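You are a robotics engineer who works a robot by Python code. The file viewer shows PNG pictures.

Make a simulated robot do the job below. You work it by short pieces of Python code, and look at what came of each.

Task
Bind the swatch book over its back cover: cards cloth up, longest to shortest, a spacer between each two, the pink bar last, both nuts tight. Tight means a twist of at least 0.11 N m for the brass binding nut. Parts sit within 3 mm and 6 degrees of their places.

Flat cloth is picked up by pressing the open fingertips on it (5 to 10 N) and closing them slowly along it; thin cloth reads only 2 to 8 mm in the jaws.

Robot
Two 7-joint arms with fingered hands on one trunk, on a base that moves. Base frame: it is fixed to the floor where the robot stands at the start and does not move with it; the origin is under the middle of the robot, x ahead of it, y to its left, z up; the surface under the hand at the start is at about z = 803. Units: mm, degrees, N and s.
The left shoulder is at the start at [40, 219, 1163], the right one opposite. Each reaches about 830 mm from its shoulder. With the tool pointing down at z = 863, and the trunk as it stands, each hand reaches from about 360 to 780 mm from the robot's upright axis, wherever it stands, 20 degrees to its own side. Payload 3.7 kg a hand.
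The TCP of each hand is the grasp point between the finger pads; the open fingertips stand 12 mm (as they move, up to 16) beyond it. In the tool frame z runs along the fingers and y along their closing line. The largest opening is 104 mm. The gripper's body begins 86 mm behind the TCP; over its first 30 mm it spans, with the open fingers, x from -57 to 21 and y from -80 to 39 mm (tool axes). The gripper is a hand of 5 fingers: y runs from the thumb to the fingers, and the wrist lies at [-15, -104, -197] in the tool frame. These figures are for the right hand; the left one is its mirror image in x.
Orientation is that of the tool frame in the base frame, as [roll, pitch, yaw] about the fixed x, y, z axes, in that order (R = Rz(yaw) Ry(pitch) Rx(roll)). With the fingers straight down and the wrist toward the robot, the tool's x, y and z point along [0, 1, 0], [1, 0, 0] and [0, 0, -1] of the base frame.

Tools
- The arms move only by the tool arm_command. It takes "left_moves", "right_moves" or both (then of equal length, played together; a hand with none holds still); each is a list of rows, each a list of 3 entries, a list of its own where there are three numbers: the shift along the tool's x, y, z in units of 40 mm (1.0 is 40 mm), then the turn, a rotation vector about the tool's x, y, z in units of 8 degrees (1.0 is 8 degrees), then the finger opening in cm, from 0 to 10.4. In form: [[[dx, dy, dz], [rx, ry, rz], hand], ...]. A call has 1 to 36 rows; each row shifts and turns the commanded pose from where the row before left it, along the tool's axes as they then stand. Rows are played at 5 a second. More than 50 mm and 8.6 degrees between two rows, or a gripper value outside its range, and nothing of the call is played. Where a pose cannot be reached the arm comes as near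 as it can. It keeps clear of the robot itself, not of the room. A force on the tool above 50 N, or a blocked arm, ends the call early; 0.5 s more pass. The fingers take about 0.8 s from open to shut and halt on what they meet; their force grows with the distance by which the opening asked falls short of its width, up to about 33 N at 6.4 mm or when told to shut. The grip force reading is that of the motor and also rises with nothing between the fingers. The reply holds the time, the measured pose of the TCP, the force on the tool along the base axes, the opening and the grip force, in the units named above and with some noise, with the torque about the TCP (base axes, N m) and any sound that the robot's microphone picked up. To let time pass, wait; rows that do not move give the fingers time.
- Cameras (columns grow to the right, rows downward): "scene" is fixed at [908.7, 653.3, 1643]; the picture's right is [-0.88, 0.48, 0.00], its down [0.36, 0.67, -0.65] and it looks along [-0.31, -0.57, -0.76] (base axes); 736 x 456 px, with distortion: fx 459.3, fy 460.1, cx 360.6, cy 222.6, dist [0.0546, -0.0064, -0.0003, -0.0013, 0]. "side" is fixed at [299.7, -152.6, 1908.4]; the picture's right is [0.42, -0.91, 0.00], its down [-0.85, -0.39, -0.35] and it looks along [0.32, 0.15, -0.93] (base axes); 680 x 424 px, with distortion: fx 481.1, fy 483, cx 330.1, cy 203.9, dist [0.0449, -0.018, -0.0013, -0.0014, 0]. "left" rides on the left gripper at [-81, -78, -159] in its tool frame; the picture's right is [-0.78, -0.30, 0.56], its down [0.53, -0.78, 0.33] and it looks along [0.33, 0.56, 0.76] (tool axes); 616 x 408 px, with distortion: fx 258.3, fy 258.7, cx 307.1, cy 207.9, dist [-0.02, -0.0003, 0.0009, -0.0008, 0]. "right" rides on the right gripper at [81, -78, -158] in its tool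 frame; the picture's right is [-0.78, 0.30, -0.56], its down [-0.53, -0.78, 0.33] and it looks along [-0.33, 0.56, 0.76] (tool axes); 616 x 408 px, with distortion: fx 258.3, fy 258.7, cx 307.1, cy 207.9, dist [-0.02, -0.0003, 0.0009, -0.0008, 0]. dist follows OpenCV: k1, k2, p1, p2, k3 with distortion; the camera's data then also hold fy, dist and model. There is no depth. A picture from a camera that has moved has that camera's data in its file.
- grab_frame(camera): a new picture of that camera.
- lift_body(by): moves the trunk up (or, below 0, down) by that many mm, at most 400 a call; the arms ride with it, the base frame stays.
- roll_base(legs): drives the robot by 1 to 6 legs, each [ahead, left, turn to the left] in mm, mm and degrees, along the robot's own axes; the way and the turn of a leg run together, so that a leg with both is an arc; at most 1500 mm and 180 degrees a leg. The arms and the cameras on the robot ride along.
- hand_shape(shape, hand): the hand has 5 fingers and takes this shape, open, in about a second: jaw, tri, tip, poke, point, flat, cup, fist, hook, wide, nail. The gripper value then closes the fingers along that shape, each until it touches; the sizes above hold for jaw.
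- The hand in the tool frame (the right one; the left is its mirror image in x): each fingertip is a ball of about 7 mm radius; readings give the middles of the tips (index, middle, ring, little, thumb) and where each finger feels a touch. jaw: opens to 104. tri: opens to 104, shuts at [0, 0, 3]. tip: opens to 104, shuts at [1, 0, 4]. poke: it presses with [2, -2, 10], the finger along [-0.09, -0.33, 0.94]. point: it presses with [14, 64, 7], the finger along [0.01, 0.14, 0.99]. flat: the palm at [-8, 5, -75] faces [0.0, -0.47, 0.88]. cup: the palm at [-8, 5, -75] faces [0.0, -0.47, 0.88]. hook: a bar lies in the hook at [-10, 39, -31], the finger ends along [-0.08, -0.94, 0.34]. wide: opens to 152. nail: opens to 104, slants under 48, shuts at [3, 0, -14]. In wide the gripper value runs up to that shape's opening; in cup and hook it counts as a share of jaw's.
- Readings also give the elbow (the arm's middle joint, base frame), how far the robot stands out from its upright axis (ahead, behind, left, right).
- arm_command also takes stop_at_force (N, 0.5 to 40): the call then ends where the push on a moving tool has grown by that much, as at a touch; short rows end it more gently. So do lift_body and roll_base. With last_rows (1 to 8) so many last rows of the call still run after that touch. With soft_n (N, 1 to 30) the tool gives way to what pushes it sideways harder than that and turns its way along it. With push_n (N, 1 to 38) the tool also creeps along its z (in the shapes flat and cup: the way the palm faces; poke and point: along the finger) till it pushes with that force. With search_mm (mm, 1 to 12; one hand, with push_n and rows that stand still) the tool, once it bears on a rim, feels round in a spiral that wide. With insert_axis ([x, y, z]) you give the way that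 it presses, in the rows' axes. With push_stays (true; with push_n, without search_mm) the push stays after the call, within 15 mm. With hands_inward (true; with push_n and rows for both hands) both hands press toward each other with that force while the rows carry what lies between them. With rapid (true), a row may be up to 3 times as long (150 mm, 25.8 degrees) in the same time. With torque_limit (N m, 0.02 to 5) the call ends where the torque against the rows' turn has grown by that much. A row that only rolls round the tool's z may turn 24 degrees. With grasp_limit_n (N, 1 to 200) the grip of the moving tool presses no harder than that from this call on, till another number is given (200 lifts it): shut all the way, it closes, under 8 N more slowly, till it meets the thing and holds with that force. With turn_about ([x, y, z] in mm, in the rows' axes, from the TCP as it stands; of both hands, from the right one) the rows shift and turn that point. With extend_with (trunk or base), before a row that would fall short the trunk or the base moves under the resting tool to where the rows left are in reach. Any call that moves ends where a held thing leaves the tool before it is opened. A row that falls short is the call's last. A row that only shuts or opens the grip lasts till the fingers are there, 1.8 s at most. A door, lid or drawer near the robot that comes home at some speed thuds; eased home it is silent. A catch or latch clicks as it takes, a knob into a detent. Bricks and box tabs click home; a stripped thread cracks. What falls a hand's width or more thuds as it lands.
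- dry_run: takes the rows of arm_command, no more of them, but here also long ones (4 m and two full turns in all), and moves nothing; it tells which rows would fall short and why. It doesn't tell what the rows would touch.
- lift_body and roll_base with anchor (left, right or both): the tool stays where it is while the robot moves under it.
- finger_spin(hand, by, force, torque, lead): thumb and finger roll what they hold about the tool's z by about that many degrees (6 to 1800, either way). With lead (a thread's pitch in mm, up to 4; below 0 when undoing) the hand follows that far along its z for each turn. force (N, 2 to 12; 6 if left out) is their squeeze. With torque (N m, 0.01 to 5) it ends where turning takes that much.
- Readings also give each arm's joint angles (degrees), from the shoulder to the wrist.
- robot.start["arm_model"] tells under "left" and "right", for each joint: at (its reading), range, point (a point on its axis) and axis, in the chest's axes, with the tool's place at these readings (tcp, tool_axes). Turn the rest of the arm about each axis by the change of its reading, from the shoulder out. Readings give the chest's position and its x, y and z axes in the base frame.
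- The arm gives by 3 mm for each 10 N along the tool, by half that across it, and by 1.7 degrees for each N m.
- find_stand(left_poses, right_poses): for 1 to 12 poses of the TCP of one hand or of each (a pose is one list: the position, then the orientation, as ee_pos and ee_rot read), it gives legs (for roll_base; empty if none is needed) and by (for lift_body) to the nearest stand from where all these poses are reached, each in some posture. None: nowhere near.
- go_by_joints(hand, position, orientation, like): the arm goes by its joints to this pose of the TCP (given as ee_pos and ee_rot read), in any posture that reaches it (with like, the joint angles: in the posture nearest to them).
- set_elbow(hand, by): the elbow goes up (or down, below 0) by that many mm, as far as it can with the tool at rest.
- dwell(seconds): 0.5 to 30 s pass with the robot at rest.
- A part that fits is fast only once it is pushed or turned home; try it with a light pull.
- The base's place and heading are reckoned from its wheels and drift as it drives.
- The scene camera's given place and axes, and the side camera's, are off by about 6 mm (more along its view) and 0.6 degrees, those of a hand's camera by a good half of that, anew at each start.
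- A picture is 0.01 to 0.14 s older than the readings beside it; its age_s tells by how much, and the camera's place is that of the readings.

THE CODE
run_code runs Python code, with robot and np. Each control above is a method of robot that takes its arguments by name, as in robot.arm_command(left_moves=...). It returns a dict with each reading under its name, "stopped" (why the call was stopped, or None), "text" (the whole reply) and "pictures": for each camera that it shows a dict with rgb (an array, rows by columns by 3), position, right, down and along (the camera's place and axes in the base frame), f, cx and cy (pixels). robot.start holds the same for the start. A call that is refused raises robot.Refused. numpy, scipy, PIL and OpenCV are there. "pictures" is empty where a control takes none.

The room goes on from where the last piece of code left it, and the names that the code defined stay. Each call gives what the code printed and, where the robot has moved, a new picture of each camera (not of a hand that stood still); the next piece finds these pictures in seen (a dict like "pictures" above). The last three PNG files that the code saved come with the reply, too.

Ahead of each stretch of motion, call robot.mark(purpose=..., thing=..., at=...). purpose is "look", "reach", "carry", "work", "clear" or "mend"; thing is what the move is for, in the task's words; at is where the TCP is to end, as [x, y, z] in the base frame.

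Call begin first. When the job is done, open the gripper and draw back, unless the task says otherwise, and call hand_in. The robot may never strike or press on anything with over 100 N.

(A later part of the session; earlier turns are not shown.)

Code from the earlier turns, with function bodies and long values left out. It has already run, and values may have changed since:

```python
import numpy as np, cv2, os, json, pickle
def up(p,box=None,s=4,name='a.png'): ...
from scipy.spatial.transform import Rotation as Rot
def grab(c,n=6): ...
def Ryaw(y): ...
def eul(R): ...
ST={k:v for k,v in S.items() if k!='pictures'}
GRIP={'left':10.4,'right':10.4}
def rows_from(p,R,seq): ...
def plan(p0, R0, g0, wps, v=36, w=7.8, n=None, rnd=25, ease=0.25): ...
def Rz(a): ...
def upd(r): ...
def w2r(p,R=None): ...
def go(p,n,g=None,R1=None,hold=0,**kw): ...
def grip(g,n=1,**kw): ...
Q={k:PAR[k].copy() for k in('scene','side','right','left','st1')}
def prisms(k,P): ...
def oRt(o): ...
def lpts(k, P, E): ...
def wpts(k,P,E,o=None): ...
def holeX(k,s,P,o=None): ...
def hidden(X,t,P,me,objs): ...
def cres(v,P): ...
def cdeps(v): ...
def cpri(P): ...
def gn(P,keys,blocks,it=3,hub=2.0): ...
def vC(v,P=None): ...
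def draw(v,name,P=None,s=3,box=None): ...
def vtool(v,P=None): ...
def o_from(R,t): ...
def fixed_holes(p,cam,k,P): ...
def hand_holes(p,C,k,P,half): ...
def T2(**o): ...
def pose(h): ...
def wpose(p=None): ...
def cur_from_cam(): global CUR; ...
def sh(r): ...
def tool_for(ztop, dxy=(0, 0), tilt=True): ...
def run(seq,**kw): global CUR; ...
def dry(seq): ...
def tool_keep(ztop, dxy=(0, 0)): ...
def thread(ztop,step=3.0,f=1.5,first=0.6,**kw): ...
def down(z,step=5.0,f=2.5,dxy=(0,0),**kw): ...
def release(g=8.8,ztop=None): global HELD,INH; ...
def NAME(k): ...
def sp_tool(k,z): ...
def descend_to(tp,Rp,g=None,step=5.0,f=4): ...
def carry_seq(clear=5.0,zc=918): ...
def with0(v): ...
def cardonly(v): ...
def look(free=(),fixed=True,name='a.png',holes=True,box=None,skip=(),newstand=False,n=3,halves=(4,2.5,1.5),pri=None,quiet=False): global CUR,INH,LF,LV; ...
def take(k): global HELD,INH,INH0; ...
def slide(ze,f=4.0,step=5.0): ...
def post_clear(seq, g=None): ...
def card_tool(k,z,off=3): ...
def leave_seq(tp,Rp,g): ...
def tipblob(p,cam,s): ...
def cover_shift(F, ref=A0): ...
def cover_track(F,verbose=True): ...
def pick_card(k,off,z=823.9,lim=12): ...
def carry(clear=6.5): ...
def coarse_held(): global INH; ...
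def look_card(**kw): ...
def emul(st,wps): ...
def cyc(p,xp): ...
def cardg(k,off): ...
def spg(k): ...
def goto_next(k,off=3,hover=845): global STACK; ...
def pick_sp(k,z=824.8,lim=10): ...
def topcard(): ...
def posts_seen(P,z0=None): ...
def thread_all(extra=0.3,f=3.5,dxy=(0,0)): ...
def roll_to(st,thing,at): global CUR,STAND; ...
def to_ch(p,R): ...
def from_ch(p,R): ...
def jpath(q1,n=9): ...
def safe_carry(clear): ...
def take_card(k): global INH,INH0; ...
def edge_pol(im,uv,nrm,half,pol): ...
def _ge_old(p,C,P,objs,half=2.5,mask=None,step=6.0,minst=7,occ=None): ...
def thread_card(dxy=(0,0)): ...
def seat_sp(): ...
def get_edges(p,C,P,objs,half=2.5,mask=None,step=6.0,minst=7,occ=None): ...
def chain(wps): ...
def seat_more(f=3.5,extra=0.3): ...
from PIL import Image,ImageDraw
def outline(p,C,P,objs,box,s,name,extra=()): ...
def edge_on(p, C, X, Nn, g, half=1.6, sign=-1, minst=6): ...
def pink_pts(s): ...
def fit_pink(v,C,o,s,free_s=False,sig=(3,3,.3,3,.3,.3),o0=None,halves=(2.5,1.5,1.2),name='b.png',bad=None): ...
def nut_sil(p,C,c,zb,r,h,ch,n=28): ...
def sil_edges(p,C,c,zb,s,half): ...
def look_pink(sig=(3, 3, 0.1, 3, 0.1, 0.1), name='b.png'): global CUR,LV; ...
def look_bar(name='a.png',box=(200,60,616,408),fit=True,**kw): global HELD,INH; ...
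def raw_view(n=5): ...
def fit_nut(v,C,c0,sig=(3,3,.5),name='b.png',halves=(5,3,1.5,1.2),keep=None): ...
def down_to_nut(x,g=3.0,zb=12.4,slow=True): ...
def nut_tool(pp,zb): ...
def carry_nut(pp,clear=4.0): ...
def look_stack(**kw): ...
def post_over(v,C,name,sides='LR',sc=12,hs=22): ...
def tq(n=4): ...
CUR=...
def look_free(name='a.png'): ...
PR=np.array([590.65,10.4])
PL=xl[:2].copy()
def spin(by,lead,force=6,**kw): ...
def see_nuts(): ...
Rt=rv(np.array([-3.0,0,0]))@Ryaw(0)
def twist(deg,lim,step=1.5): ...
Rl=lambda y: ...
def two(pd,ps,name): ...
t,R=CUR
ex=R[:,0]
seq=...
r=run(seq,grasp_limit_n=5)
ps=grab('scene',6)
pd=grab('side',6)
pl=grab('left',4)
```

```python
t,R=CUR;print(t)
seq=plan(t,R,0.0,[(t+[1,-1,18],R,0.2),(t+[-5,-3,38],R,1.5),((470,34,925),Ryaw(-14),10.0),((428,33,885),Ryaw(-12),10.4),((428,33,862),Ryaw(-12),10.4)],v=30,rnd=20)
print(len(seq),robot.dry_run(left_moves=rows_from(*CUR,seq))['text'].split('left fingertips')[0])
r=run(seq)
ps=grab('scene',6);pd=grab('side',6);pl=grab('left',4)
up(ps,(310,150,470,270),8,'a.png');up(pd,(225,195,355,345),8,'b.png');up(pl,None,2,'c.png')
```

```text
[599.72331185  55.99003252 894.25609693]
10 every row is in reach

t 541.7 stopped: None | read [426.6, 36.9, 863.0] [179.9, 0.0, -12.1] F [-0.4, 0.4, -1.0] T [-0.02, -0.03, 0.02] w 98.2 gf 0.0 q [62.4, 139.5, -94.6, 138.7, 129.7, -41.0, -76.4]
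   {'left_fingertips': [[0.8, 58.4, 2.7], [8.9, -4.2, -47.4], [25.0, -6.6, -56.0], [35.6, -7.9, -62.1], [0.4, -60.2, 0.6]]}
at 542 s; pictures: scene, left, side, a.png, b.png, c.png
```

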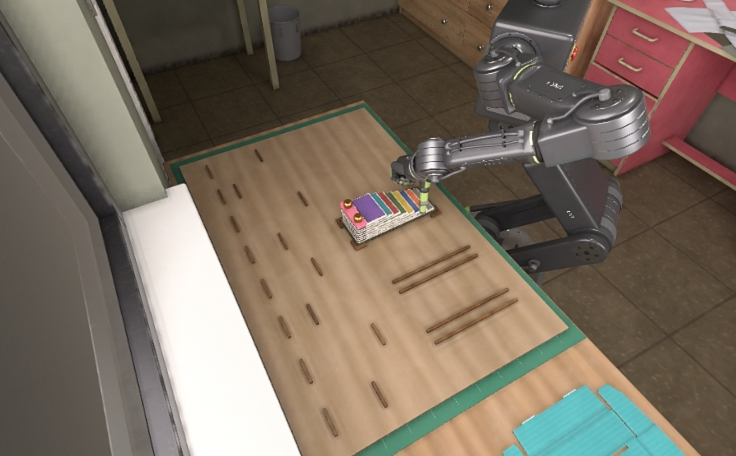

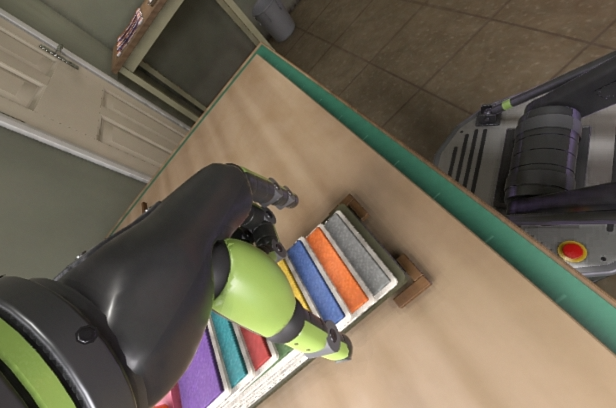

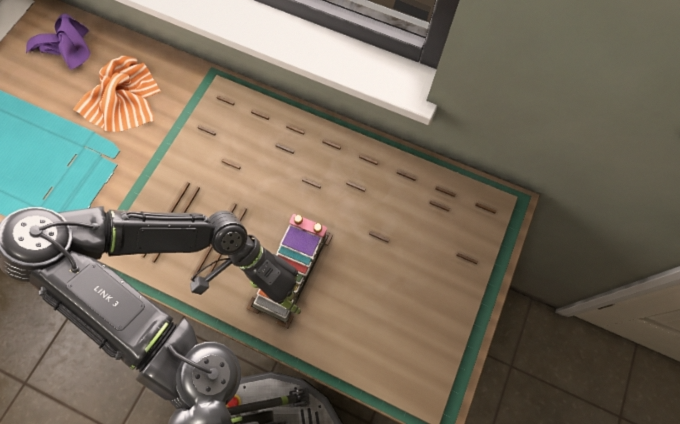

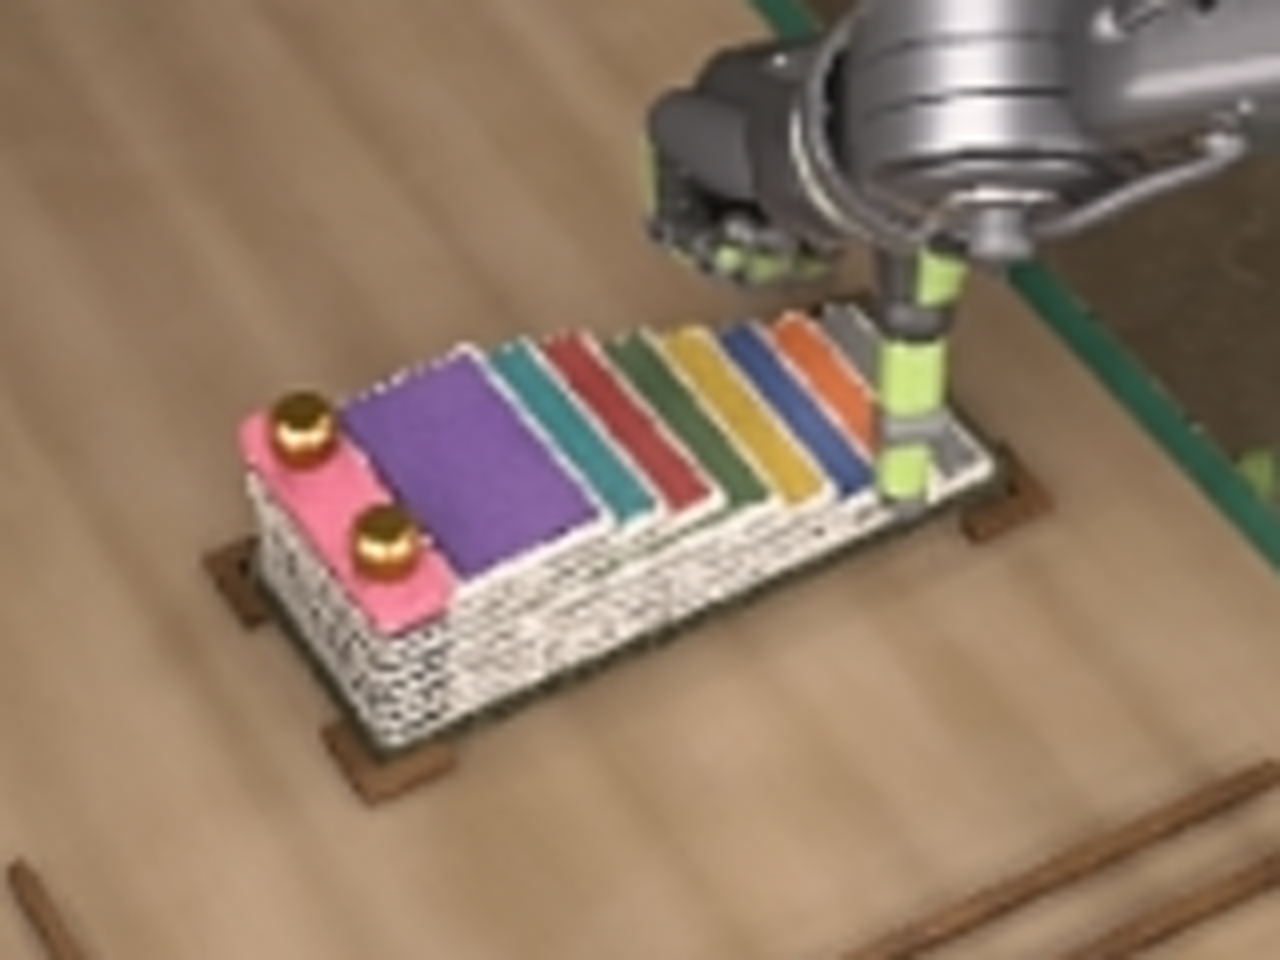

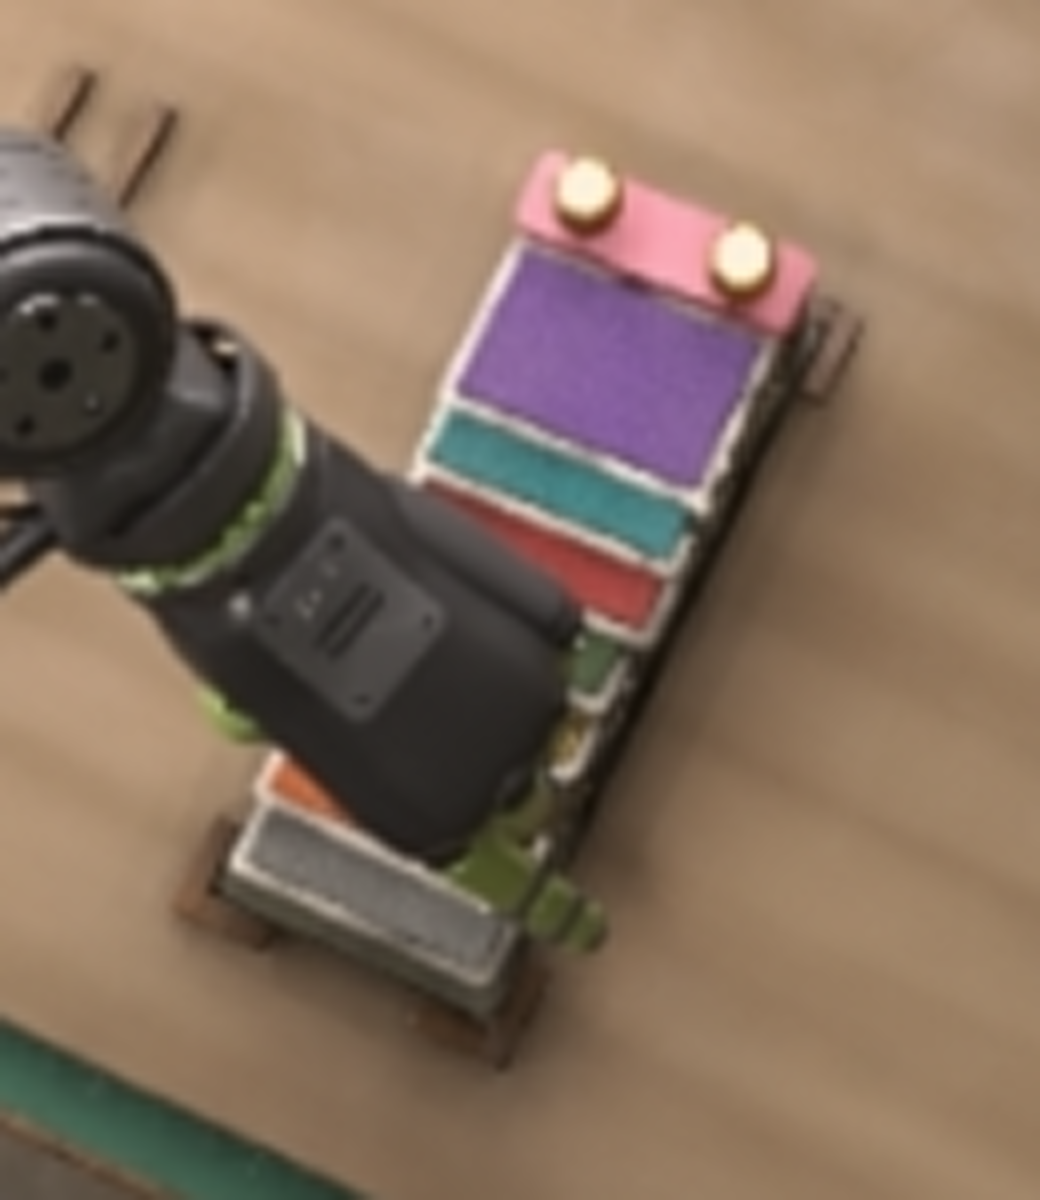

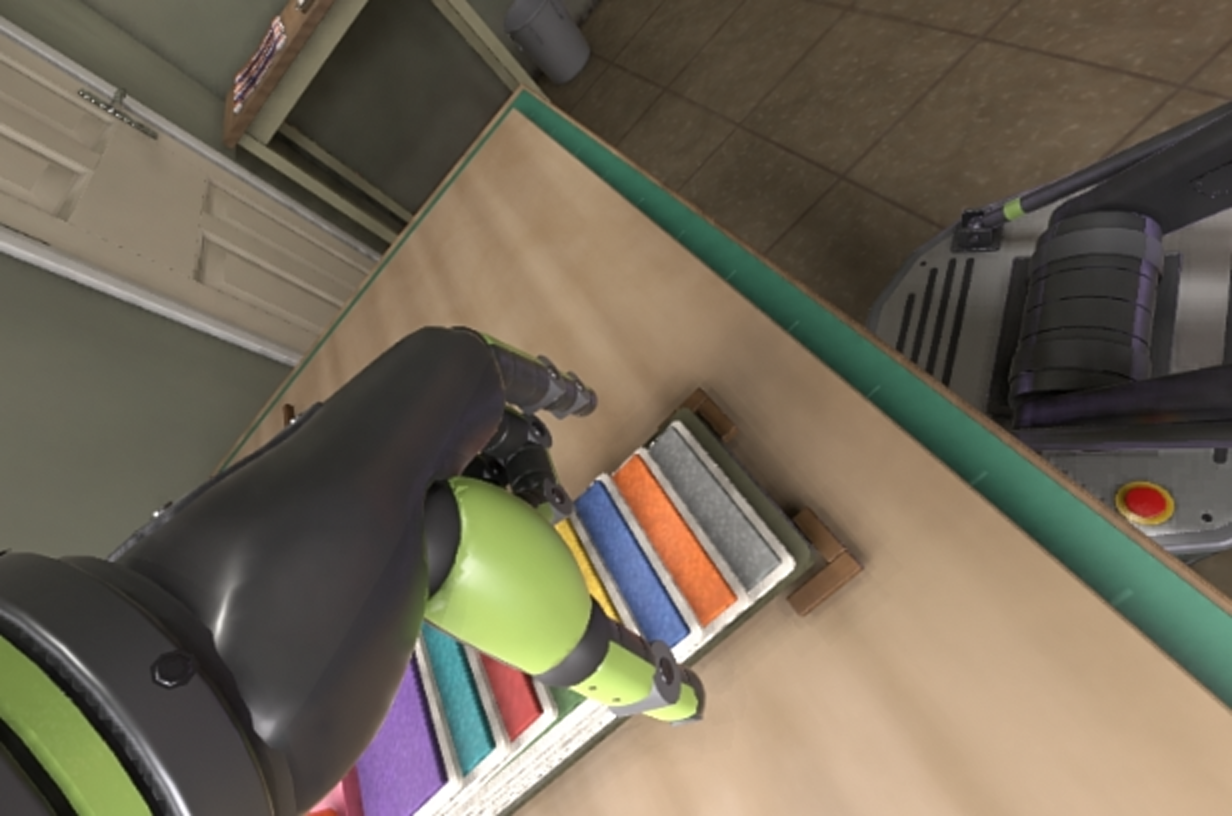

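```python
pl=grab('left',10)
up(pl,(300,180,450,330),8,'a.png')
two(pd,ps,'b.png')
```

```text
at 542 s; pictures: a.png, b.png
```

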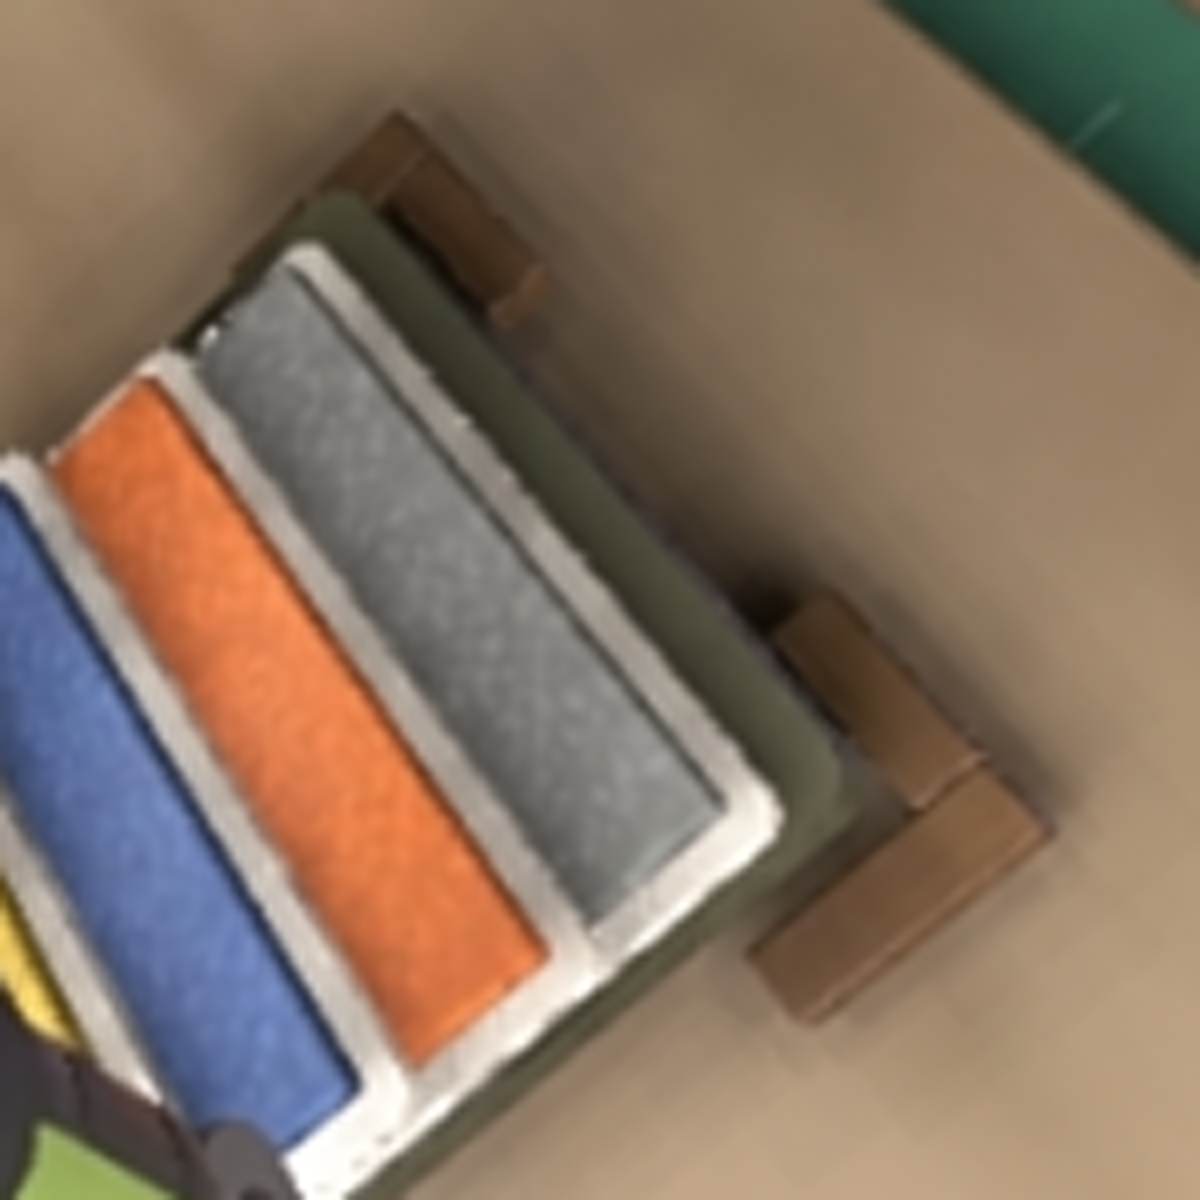

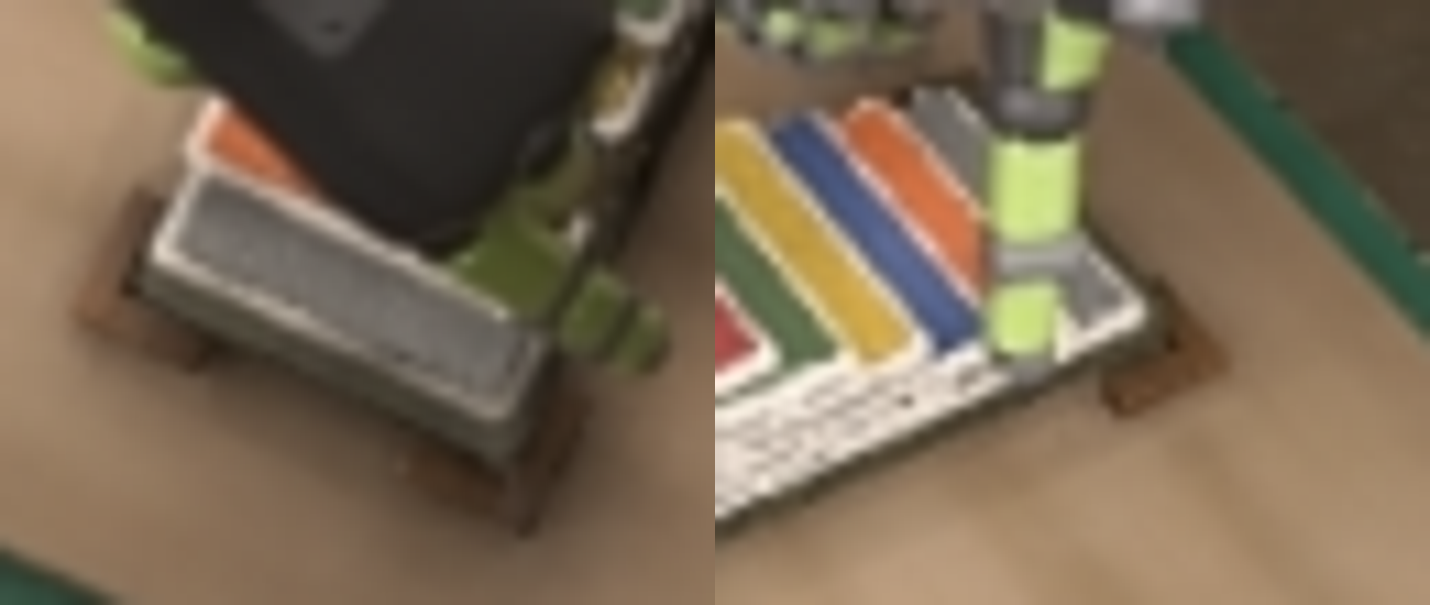

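```python
robot.mark(purpose='mend',thing='back cover (tail back into its corner stops)',at=[428,42.5,826])
R=Ryaw(-12)
pts=[(428,33.5,856),(428,34,848),(428,34.5,840),(428,35,833),(428,36,828),(428,37.5,826),(428,39,826),(428,40.2,826),(428,41.4,826),(428,42.5,826)]
seq=[(np.array(p,float),R,10.4) for p in pts]
r=run(seq,stop_at_force=5)
ps=grab('scene',6);pd=grab('side',6);pl=grab('left',8)
up(pl,None,2,'c.png');two(pd,ps,'b.png');up(pl,(280,150,460,330),6,'a.png')
```

```text
t 544.2 stopped: None | read [426.8, 45.1, 827.6] [179.9, 0.0, -12.1] F [-0.3, 0.7, 0.1] T [0.0, 0.03, 0.0] w 98.3 gf 0.0 q [63.8, 136.2, -103.5, 136.2, 126.6, -36.5, -80.2]
   {'left_fingertips': [[-0.5, 59.5, 1.4], [8.9, -4.2, -47.4], [25.0, -6.6, -56.0], [35.6, -7.9, -62.1], [0.4, -60.2, 0.6]], 'left_touch': [[-2.4, 51.8, 1.8], None, None, None, None]}
at 544 s; pictures: scene, left, side, c.png, b.png, a.png
```

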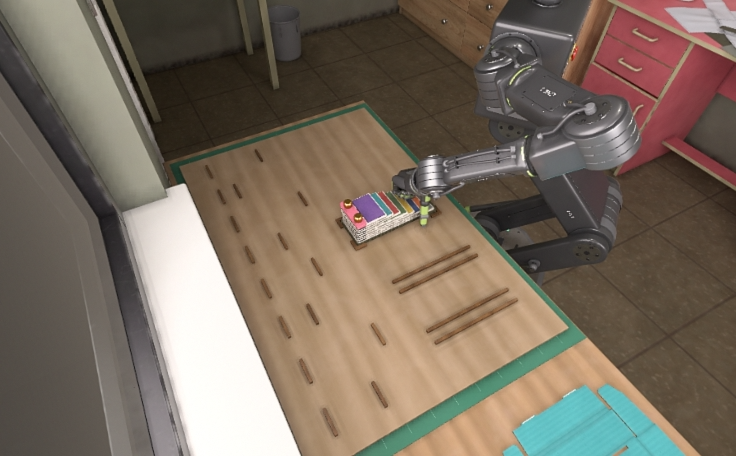

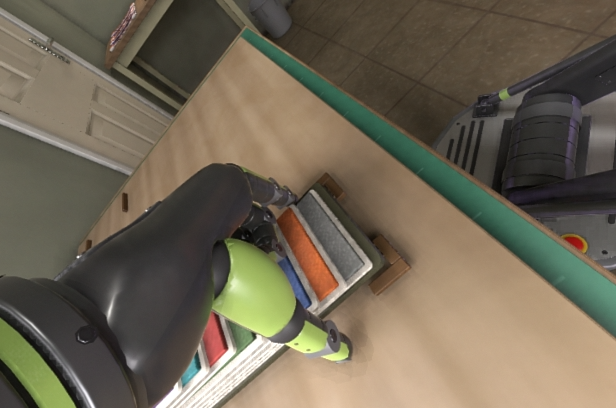

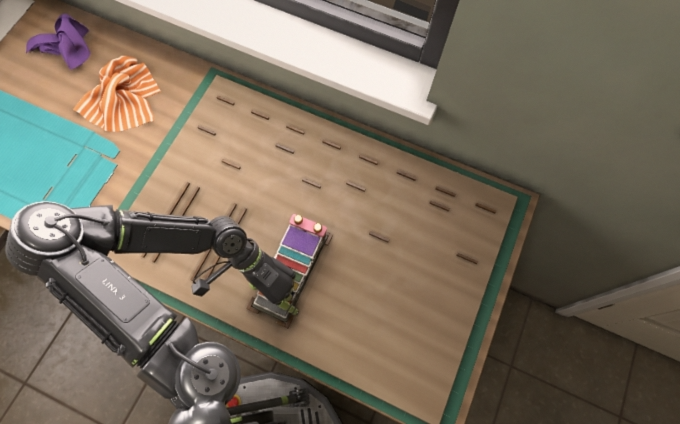

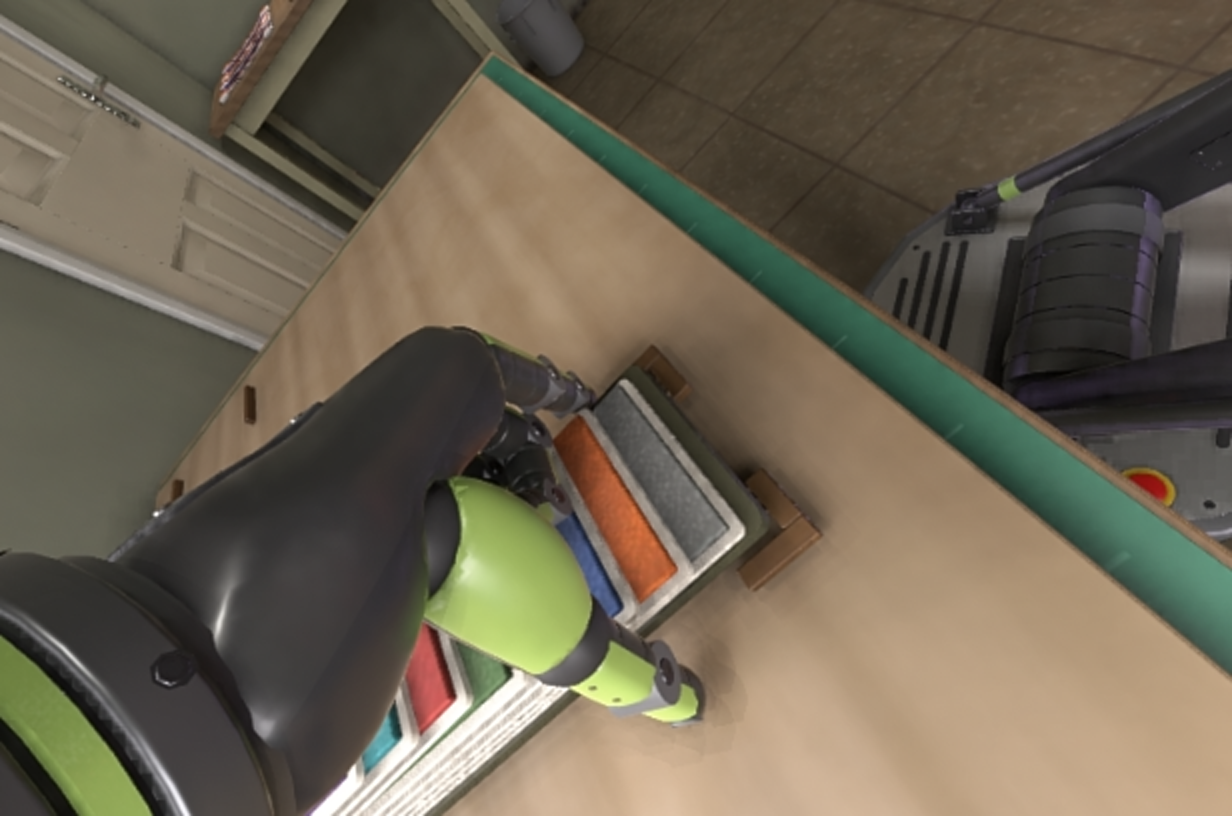

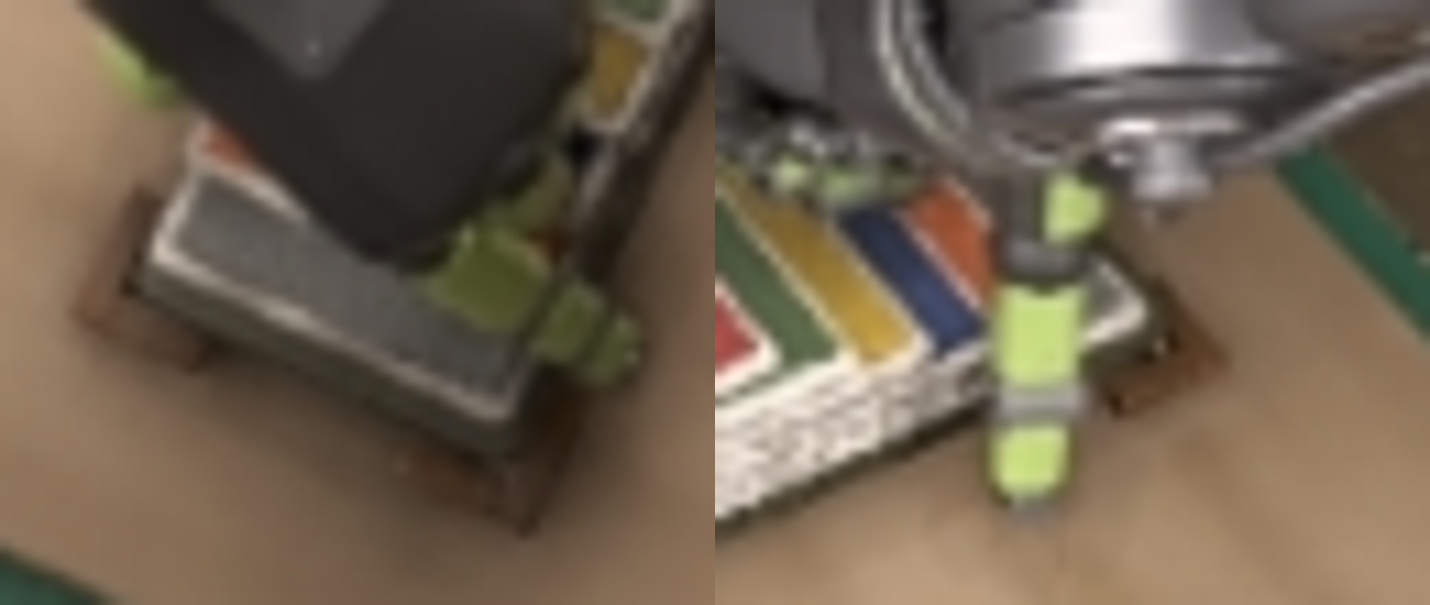

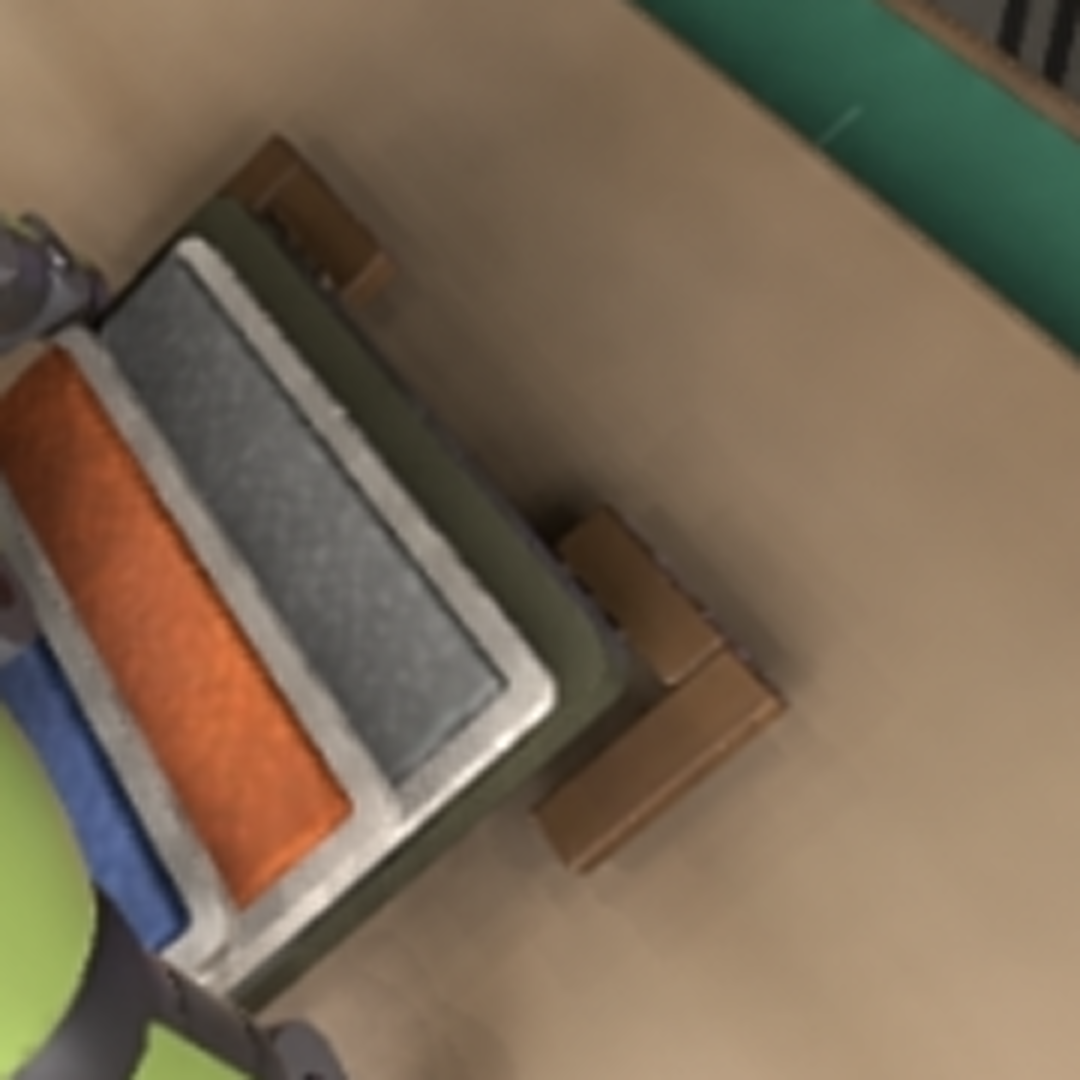

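```python
seq=[(np.array([428,y,826.]),R,10.4) for y in (43.4,44.2,45.0)]
r=run(seq,stop_at_force=5)
ps=grab('scene',6);pd=grab('side',6);pl=grab('left',8)
two(pd,ps,'b.png');up(pl,(280,150,460,330),6,'a.png')
```

```text
t 545.3 stopped: None | read [426.6, 49.4, 827.9] [-180.0, 0.0, -12.1] F [0.7, -0.1, 0.2] T [0.0, 0.0, 0.01] w 98.3 gf 0.1 q [64.1, 136.7, -103.7, 135.8, 126.9, -37.2, -81.0]
   {'left_fingertips': [[-0.5, 59.5, 1.4], [8.9, -4.2, -47.4], [25.0, -6.6, -56.0], [35.6, -7.9, -62.1], [0.4, -60.2, 0.6]]}
at 545 s; pictures: scene, left, side, b.png, a.png
```

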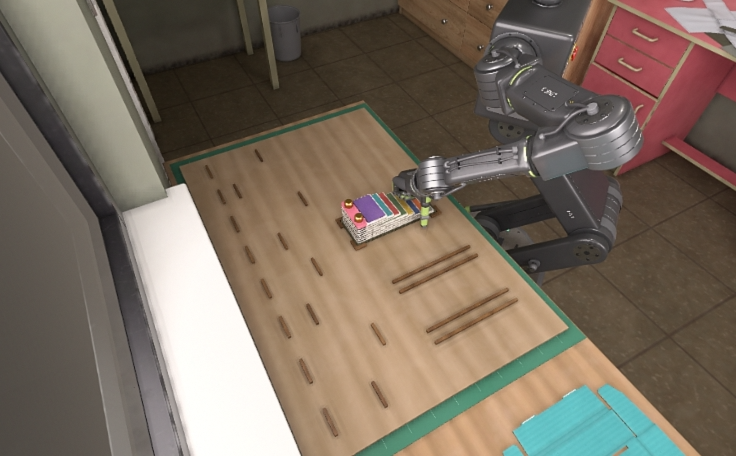

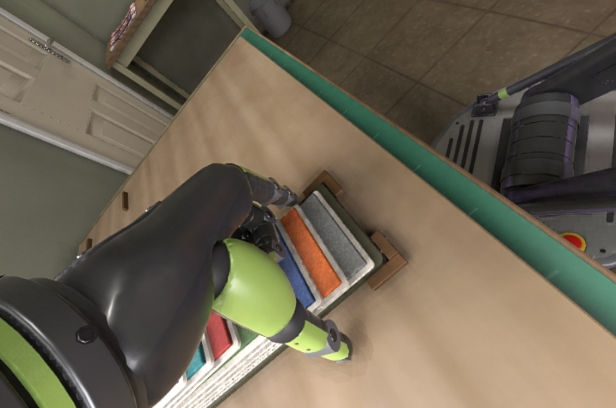

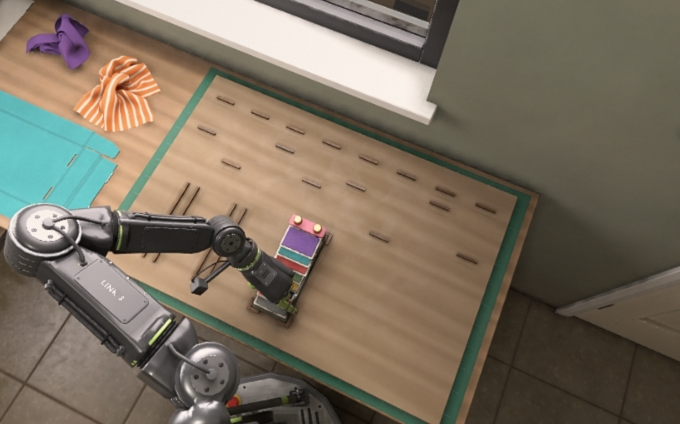

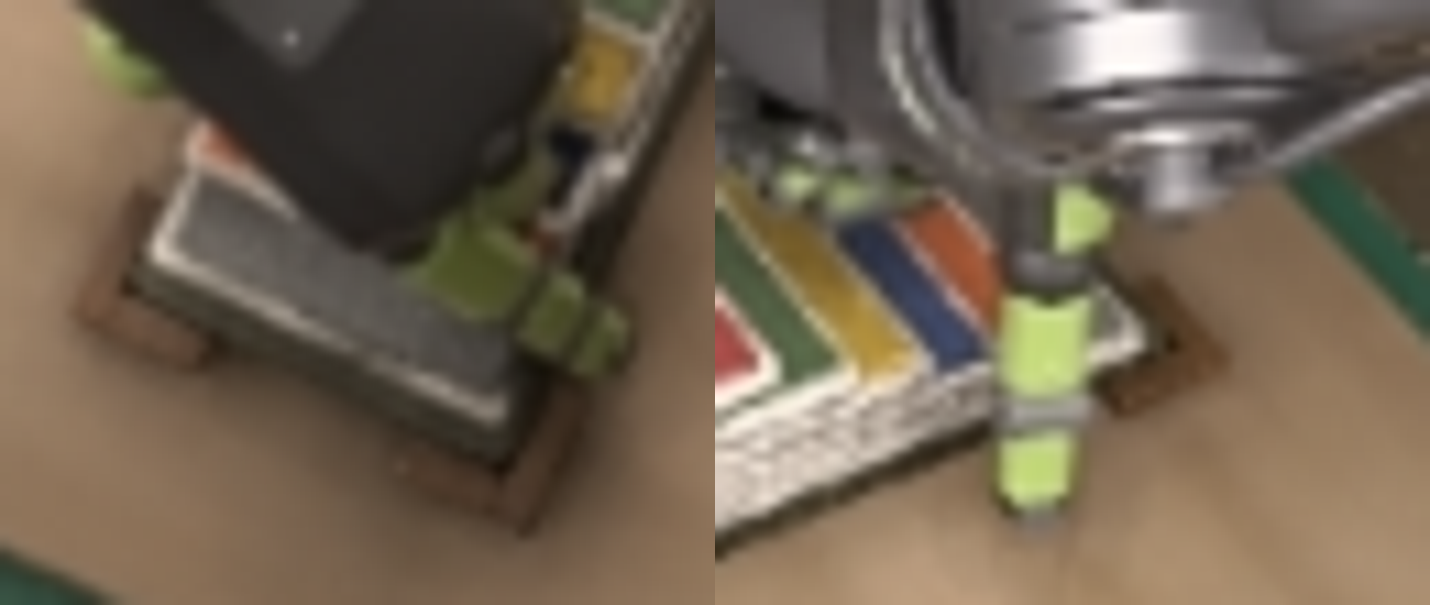

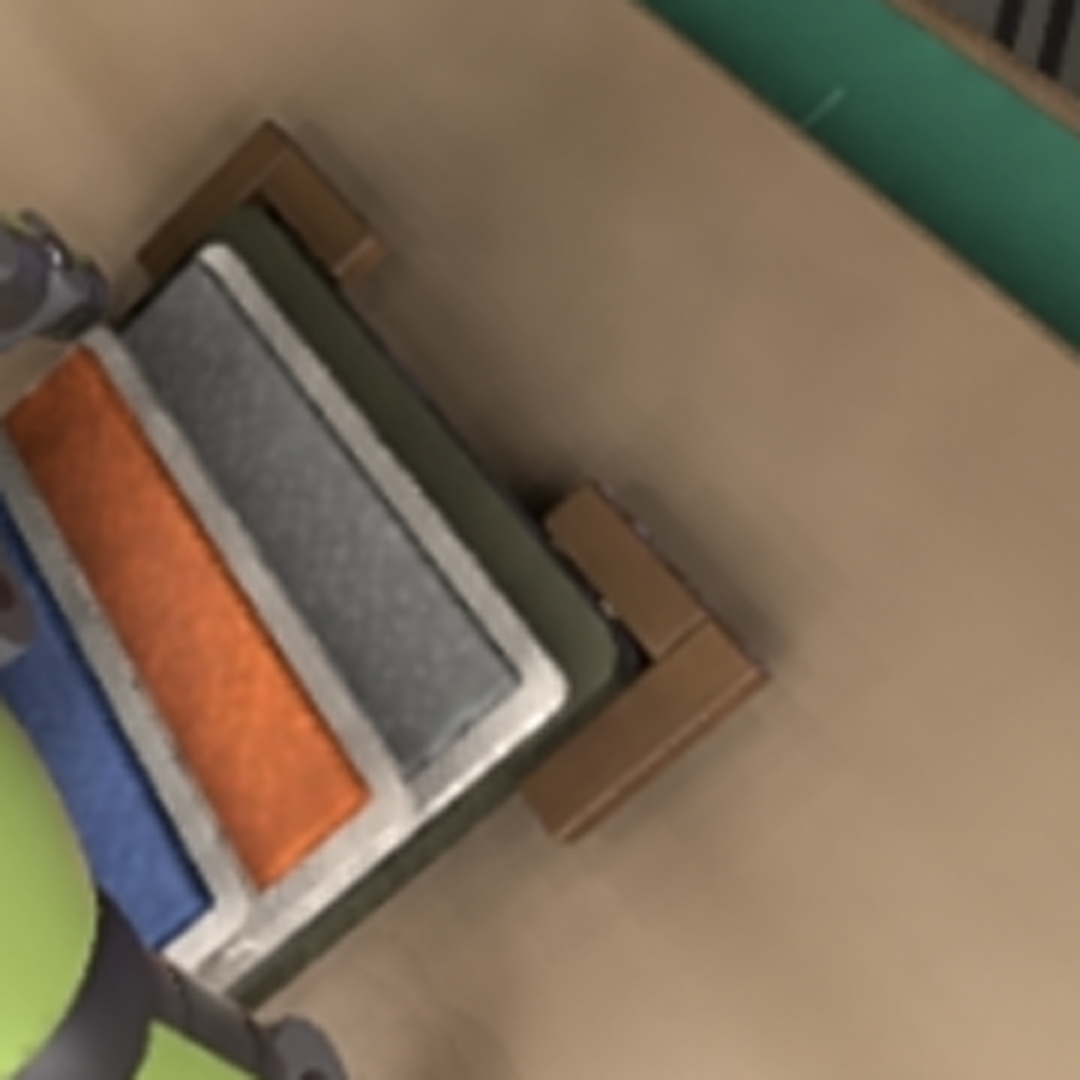

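```python
print(Rot.from_matrix(Rt).as_euler('xyz',degrees=True),PL,PR)
t,R=CUR
robot.mark(purpose='reach',thing='left brass binding nut',at=[591.6,58.2,892])
seq=[(np.array([428,42.,827.]),R,10.4),(np.array([428,38.,834.]),R,10.4)]
seq+=plan(seq[-1][0],R,10.4,[((430,36,880),R,10.4),((500,46,925),Ryaw(-9),7.0),((591.6,58.2,928),Rt,3.2),((591.6,58.2,908),Rt,3.0)],v=32,rnd=18)
txt=robot.dry_run(left_moves=rows_from(*CUR,seq))['text'].split('left fingertips')[0];print(len(seq),txt)
if 'every row' in txt:
    r=run(seq)
    v,P=raw_view();C=vC(v,P);tt,RR=vtool(v,P);print('tool',tt.round(2))
    x=fit_nut(v,C,np.r_[PL,881],sig=(3,3,.05),name='a.png');print('nut in tool',(RR.T@(x-tt)).round(2))
```

```text
[177.   0.   0.] [590.81449481  58.36699949] [590.65  10.4 ]
11 every row is in reach

t 548.1 stopped: None | read [589.8, 63.8, 909.3] [177.0, 0.1, 0.1] F [-0.2, -0.5, -0.1] T [-0.01, 0.0, 0.01] w 32.2 gf 1.0 q [64.5, 127.3, -83.5, 106.8, 141.5, -55.1, -75.0]
   {'left_fingertips': [[0.3, 21.1, 4.2], [9.0, -4.6, -47.3], [25.0, -6.6, -56.0], [37.1, -6.9, -61.8], [0.0, -23.3, 3.5]]}
tool [590.35  59.49 908.61]
nut base [590.38  60.48 881.  ] sd [0.1  0.11 0.05] n 27 rms 0.26
nut in tool [ 0.11 -2.44 27.52]
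at 548 s; pictures: scene, left, side, a.png
```

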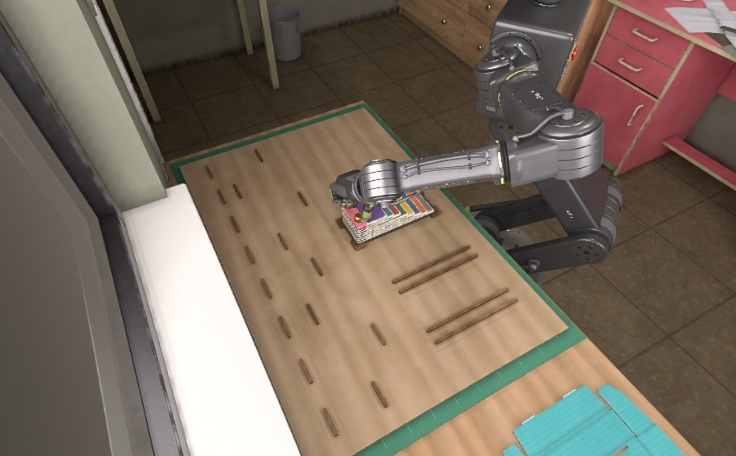

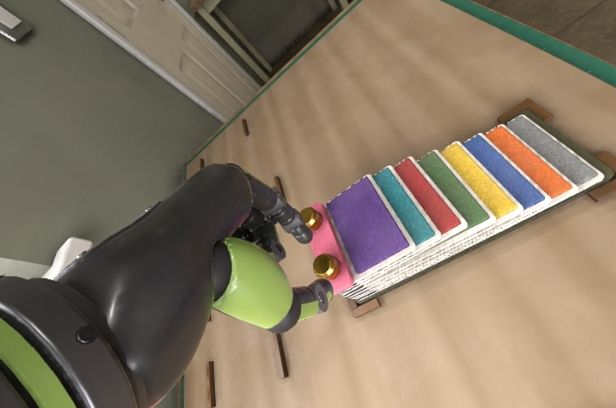

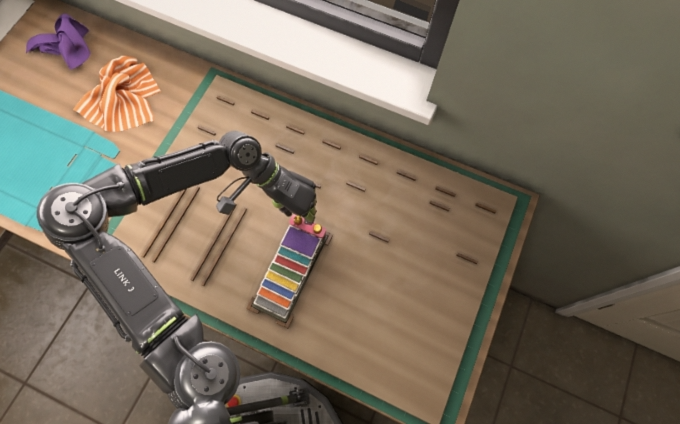

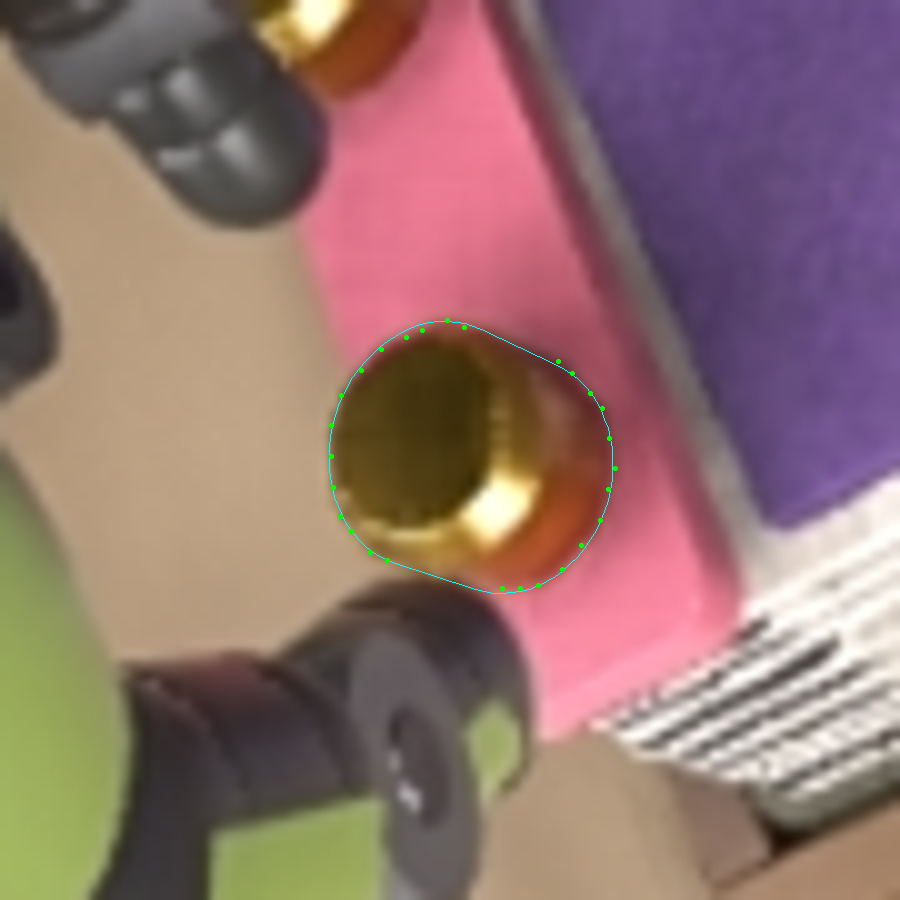

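```python
seq=[(np.array(p,float),Rt,g) for p,g in [((592.0,58.6,903),3.0),((592.3,58.9,897),3.0),((592.4,58.9,893.2),3.0),((592.4,58.9,891.8),3.0)]]
r=run(seq,stop_at_force=4)
v,P=raw_view();C=vC(v,P);tt,RR=vtool(v,P);print('tool',tt.round(2))
x=fit_nut(v,C,np.r_[590.4,60.4,881],sig=(3,3,.05),name='a.png');print('nut in tool',(RR.T@(x+[0,0,7]-tt)).round(2))
```

```text
t 549.2 stopped: None | read [591.5, 63.8, 892.6] [177.2, 0.0, 0.1] F [-0.5, 0.1, 0.6] T [-0.03, 0.02, 0.01] w 29.2 gf 0.1 q [65.3, 126.3, -86.5, 106.5, 141.1, -53.2, -76.5]
   {'left_fingertips': [[-0.7, 22.2, 3.6], [9.0, -3.6, -47.1], [25.1, -7.1, -54.7], [35.8, -7.9, -62.4], [0.0, -23.3, 3.5]]}
tool [591.82  60.21 892.23]
nut base [590.86  60.68 880.99] sd [0.11 0.12 0.05] n 28 rms 0.25
nut in tool [-0.96 -0.69  4.21]
at 549 s; pictures: scene, left, side, a.png
```

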